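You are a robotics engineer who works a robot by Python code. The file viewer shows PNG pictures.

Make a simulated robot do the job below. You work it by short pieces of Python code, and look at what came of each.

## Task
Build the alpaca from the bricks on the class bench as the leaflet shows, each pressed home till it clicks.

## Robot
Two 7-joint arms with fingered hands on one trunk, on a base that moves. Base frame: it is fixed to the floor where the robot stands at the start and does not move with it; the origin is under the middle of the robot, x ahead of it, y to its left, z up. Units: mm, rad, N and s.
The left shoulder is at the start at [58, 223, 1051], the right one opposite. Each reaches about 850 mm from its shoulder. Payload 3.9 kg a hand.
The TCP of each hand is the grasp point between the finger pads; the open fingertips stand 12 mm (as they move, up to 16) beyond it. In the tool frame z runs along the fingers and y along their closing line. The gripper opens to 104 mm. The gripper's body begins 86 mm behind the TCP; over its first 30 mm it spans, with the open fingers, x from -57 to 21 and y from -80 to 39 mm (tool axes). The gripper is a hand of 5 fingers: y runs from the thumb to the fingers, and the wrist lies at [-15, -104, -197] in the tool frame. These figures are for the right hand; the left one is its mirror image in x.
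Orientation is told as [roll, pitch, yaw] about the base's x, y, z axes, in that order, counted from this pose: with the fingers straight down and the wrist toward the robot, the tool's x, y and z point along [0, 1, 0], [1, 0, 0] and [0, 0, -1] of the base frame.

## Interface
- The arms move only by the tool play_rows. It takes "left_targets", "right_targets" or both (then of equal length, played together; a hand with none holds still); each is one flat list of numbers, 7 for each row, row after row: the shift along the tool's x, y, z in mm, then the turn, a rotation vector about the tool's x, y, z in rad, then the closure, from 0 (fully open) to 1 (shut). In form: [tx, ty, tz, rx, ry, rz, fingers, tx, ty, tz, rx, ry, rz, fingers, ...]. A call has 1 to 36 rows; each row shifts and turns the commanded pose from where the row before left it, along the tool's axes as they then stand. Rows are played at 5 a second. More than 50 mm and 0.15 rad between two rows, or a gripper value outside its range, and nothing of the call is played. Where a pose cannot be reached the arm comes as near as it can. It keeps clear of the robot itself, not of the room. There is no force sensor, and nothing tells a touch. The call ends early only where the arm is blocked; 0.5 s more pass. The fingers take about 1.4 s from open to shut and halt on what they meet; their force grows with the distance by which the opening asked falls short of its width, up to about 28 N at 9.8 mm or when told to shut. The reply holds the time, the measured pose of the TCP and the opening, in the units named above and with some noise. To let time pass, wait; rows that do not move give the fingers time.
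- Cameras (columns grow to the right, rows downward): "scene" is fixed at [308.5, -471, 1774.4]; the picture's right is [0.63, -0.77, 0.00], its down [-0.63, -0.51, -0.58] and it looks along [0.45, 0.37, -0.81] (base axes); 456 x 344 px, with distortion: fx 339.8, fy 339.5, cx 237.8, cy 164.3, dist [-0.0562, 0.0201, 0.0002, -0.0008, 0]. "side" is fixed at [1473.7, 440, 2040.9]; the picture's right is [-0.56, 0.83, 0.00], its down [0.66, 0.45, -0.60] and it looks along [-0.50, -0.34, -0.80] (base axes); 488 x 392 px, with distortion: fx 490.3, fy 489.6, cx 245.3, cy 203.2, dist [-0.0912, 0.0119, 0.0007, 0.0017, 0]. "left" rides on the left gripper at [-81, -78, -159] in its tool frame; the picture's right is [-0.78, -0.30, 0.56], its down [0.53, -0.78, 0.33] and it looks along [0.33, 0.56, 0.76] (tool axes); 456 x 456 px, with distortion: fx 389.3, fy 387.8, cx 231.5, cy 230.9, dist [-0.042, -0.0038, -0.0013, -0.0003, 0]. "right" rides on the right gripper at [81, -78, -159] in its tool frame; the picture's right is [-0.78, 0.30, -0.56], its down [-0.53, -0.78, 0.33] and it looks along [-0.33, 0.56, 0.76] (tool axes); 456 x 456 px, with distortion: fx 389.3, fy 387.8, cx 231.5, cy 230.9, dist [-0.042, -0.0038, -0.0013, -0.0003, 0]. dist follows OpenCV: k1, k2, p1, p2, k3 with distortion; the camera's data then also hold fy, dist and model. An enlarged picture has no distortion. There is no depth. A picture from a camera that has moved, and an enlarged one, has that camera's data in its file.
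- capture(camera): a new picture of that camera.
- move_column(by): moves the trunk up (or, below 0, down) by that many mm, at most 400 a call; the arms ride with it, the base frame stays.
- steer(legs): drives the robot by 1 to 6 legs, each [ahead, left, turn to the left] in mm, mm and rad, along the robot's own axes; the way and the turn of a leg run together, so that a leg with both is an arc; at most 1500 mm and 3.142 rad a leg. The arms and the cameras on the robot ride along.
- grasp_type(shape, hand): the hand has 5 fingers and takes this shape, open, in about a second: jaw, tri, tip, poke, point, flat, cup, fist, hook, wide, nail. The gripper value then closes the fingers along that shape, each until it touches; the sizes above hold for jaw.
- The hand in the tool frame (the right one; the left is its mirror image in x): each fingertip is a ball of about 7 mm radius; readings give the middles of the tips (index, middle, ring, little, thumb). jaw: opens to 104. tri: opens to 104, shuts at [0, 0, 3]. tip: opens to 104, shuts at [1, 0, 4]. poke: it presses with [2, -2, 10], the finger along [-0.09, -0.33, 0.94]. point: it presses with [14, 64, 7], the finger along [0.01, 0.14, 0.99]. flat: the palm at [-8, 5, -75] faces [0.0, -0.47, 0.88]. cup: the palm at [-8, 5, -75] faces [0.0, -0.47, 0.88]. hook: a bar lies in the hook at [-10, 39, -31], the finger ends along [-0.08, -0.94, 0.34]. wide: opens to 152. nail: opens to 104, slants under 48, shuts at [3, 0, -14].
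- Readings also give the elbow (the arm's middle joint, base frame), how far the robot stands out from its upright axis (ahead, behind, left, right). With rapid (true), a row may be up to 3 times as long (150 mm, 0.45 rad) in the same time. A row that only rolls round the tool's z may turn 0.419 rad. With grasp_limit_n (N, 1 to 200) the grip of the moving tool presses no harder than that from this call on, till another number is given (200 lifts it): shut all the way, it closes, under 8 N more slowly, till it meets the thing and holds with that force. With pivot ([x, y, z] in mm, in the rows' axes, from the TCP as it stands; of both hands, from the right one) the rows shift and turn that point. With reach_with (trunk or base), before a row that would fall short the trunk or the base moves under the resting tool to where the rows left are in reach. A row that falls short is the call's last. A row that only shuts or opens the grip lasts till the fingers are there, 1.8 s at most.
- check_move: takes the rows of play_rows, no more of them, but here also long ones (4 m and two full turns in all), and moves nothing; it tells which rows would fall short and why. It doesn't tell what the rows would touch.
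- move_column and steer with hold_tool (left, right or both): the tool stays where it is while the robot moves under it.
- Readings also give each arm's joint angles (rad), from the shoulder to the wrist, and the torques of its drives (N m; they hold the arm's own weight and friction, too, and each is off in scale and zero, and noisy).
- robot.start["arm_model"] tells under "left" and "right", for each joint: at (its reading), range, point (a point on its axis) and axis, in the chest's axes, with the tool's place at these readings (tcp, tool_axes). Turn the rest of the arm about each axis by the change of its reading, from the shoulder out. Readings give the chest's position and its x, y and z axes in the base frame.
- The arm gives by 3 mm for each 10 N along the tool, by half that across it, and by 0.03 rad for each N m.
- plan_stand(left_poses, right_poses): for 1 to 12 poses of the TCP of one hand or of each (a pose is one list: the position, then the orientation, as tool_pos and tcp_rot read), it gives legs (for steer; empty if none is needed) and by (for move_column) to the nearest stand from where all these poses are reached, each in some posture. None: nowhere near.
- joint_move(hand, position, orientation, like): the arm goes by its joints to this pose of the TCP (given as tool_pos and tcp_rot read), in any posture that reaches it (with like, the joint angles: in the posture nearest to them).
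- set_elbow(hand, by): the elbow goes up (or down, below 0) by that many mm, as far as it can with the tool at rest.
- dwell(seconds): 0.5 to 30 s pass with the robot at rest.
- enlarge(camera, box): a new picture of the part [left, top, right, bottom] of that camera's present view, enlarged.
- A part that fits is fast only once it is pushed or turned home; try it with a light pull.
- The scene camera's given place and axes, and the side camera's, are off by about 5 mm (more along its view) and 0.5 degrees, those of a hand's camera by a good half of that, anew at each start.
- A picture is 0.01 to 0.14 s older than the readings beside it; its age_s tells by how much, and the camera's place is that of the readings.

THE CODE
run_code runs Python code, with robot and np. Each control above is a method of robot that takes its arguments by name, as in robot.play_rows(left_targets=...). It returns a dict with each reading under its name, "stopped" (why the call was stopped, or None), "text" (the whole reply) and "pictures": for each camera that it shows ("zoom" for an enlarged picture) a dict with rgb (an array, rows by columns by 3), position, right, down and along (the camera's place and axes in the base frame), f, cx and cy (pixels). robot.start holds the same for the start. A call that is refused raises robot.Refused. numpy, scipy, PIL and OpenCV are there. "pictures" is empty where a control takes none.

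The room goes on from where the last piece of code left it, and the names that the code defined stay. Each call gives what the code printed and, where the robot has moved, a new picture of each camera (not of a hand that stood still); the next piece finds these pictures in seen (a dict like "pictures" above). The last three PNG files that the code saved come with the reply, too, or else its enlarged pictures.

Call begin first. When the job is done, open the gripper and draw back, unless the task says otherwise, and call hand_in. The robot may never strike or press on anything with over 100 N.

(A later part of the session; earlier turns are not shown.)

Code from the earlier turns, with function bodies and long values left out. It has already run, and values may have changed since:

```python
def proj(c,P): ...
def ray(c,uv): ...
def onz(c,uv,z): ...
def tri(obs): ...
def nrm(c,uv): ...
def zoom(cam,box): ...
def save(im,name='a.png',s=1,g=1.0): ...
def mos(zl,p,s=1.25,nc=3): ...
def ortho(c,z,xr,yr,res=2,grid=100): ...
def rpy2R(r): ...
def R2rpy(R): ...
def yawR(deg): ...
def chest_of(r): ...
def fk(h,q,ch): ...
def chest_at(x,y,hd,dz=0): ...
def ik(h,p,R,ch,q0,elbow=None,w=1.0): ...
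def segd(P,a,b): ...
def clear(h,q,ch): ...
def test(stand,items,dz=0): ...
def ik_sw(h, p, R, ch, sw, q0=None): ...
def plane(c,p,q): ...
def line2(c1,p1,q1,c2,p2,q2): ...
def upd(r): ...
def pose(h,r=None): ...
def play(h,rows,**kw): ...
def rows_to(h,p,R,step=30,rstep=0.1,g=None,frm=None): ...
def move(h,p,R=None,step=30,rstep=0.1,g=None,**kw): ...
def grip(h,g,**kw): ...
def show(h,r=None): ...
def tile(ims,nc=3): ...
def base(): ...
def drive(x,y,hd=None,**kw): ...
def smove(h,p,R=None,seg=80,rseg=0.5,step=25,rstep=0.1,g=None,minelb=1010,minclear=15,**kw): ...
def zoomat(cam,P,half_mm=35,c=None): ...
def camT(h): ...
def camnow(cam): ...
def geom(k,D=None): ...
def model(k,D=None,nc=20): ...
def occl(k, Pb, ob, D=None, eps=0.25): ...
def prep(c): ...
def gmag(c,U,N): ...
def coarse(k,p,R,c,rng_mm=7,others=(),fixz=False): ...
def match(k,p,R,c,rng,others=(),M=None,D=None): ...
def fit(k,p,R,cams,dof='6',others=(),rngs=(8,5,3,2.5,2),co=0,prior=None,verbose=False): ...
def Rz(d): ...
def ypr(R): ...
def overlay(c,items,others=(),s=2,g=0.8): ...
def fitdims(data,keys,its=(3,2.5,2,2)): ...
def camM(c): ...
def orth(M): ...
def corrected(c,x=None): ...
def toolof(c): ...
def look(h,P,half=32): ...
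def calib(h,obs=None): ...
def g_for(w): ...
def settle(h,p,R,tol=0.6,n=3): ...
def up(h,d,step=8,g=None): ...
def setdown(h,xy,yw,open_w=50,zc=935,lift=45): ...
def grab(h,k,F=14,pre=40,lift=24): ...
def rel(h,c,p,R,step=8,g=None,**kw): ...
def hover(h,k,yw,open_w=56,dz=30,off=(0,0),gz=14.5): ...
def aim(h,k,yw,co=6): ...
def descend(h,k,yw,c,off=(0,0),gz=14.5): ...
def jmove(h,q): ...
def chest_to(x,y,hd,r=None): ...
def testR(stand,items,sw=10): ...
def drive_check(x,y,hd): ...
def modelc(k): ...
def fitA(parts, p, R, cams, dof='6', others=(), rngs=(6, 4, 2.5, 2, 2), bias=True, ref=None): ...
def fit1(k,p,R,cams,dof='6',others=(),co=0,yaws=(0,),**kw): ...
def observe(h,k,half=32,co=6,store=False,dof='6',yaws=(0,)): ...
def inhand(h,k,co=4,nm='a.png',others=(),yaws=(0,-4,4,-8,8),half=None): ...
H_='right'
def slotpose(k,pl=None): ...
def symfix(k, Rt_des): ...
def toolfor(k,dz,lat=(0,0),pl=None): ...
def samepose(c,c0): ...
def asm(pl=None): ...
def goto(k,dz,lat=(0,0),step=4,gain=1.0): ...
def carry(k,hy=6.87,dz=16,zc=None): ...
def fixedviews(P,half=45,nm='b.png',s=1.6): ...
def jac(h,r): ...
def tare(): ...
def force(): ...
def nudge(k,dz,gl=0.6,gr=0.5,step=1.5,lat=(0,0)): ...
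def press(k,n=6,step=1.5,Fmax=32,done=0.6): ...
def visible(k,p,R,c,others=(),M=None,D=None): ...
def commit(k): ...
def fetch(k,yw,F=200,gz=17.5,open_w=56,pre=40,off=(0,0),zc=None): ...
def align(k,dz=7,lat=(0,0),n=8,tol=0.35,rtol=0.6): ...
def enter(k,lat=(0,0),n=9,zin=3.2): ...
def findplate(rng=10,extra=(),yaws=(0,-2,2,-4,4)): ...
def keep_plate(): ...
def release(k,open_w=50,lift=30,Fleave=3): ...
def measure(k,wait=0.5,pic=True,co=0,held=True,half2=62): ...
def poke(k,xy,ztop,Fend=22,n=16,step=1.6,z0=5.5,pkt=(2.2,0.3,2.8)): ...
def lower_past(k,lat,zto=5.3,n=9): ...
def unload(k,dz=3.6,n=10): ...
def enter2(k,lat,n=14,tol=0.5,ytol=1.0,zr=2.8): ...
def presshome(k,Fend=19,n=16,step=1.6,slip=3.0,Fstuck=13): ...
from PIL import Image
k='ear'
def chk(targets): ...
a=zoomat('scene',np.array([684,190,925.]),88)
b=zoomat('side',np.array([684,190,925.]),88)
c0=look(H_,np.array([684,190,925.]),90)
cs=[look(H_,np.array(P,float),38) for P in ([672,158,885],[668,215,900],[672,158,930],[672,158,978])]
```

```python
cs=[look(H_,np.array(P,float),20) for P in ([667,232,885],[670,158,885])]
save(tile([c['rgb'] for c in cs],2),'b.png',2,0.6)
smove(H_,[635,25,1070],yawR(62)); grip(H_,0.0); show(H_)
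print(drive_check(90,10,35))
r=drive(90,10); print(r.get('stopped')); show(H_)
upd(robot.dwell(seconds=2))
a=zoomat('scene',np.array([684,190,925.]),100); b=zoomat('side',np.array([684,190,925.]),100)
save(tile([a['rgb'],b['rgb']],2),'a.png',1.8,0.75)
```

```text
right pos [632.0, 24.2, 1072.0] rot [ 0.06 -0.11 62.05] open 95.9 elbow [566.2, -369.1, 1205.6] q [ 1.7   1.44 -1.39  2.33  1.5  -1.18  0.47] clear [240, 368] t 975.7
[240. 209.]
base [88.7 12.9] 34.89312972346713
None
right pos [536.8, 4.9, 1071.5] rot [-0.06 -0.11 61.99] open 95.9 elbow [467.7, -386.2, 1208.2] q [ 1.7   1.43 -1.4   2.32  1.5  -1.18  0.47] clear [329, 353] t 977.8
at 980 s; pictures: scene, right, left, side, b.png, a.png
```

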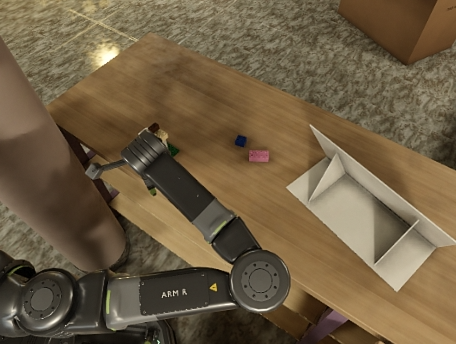

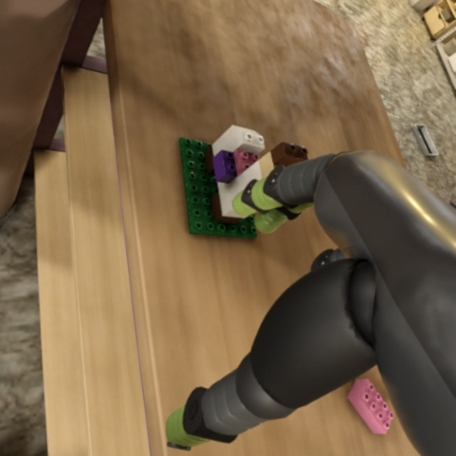

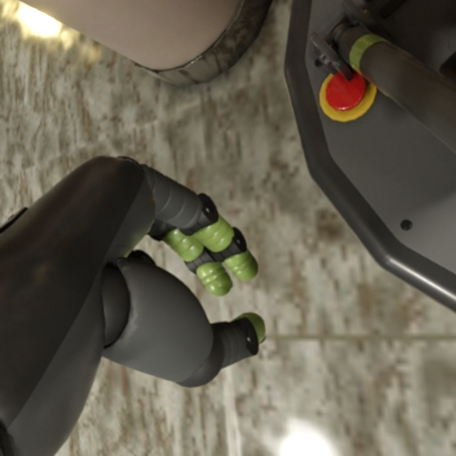

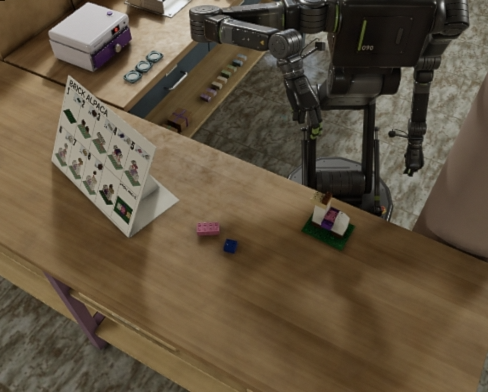

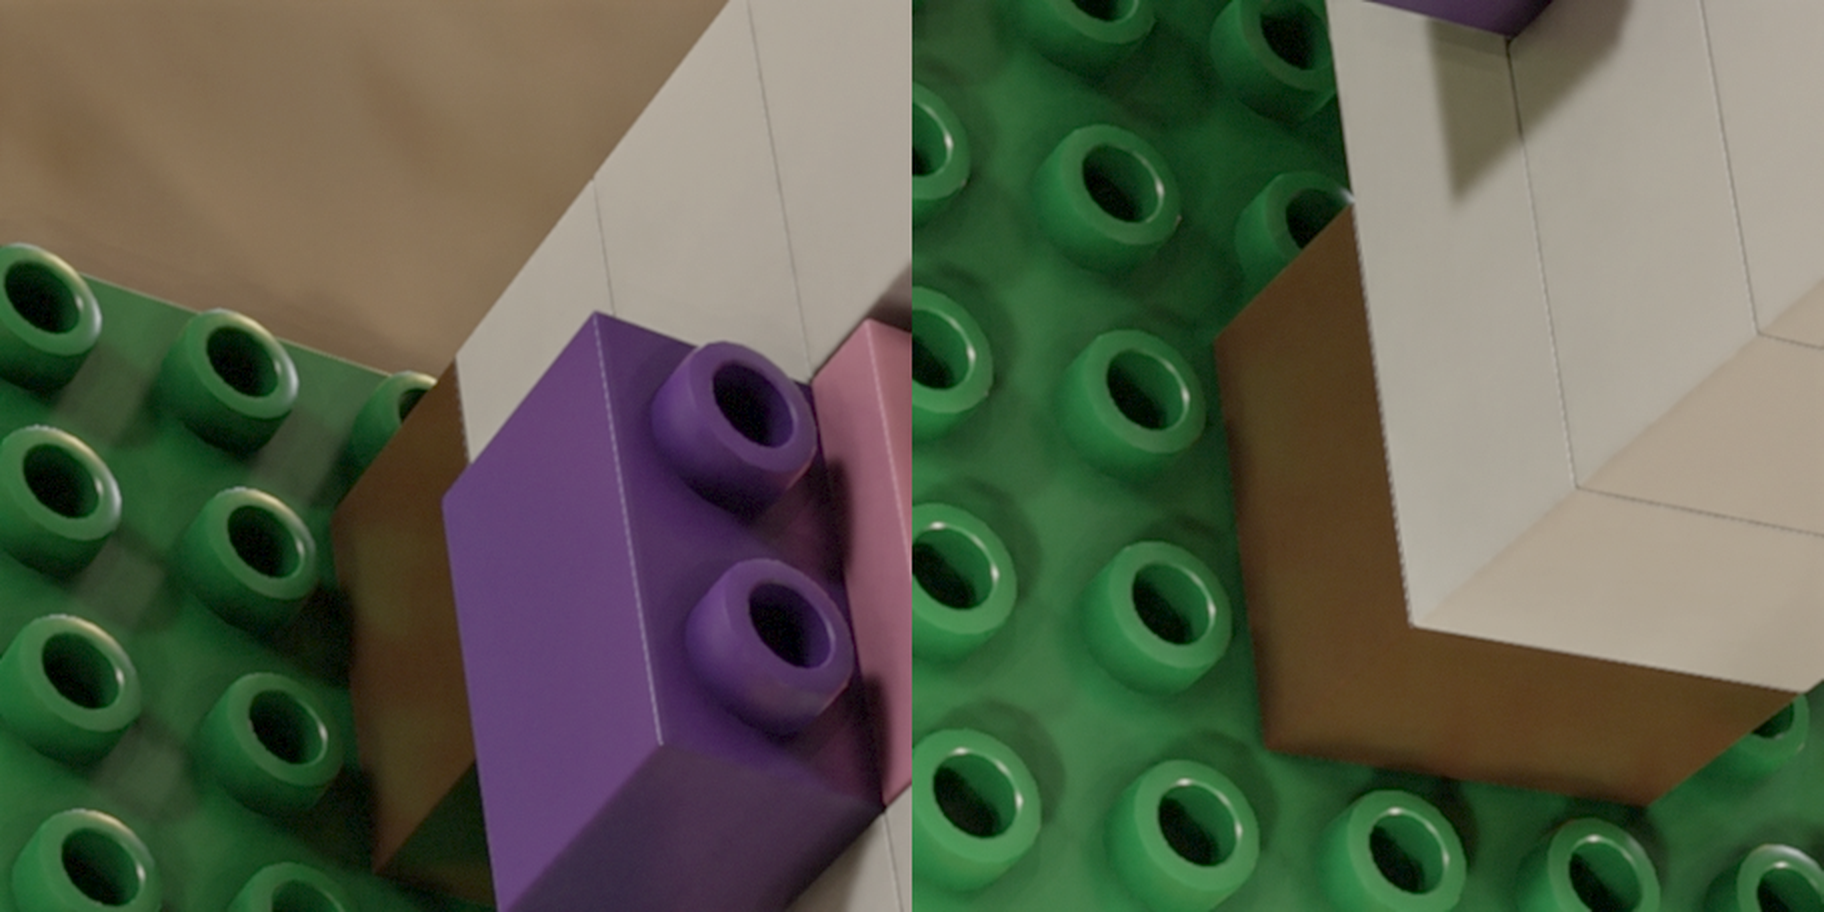

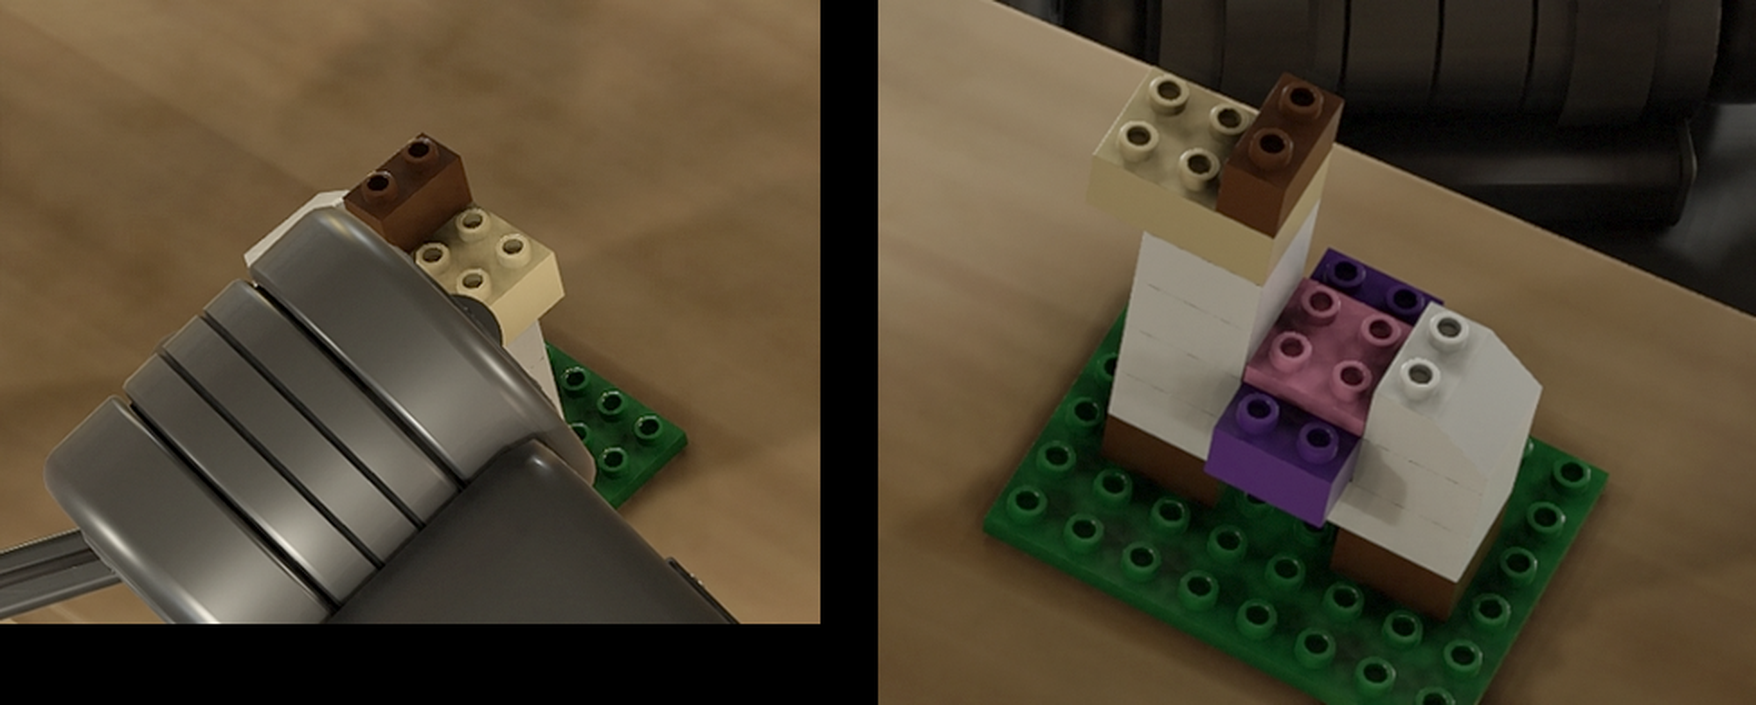

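```python
r=grip('left',0.0); print(r.get('stopped'), r['left_opening'], r['right_opening'])
b=zoomat('side',np.array([684,190,925.]),100); save(b['rgb'],'a.png',1.6,0.75)
```

```text
None 96.5 95.9
at 988 s; pictures: scene, left, side, a.png
```

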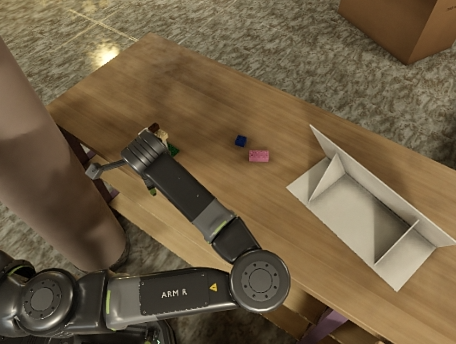

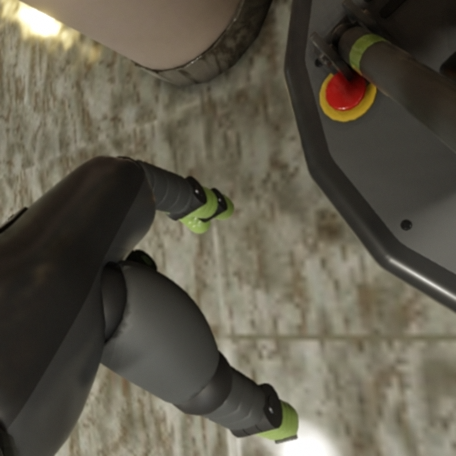

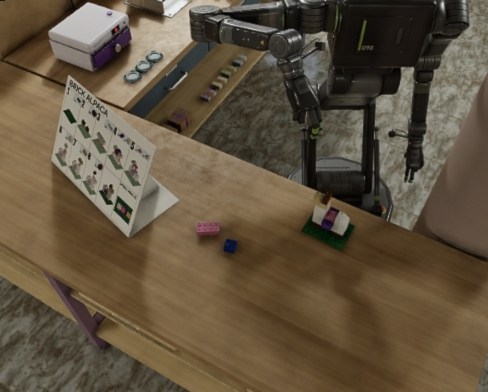

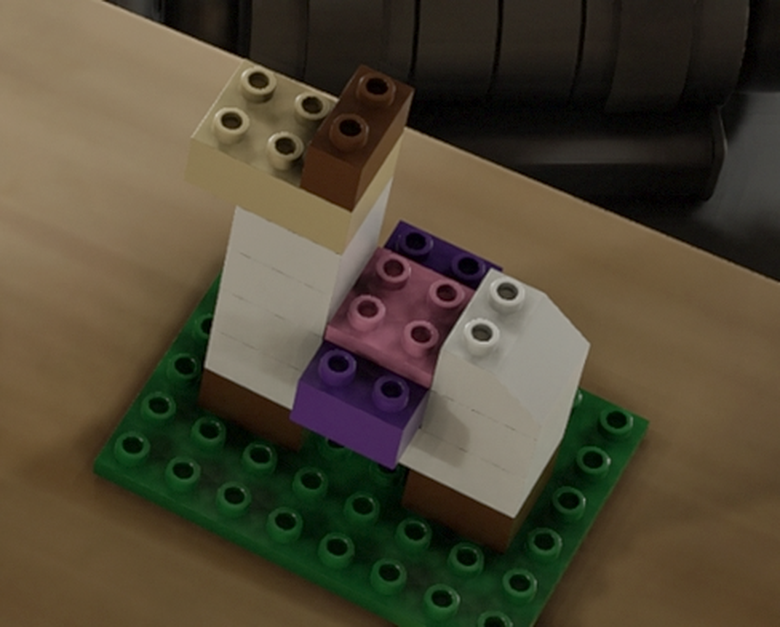

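Request:
hand_in()

```text
Handed in.
```

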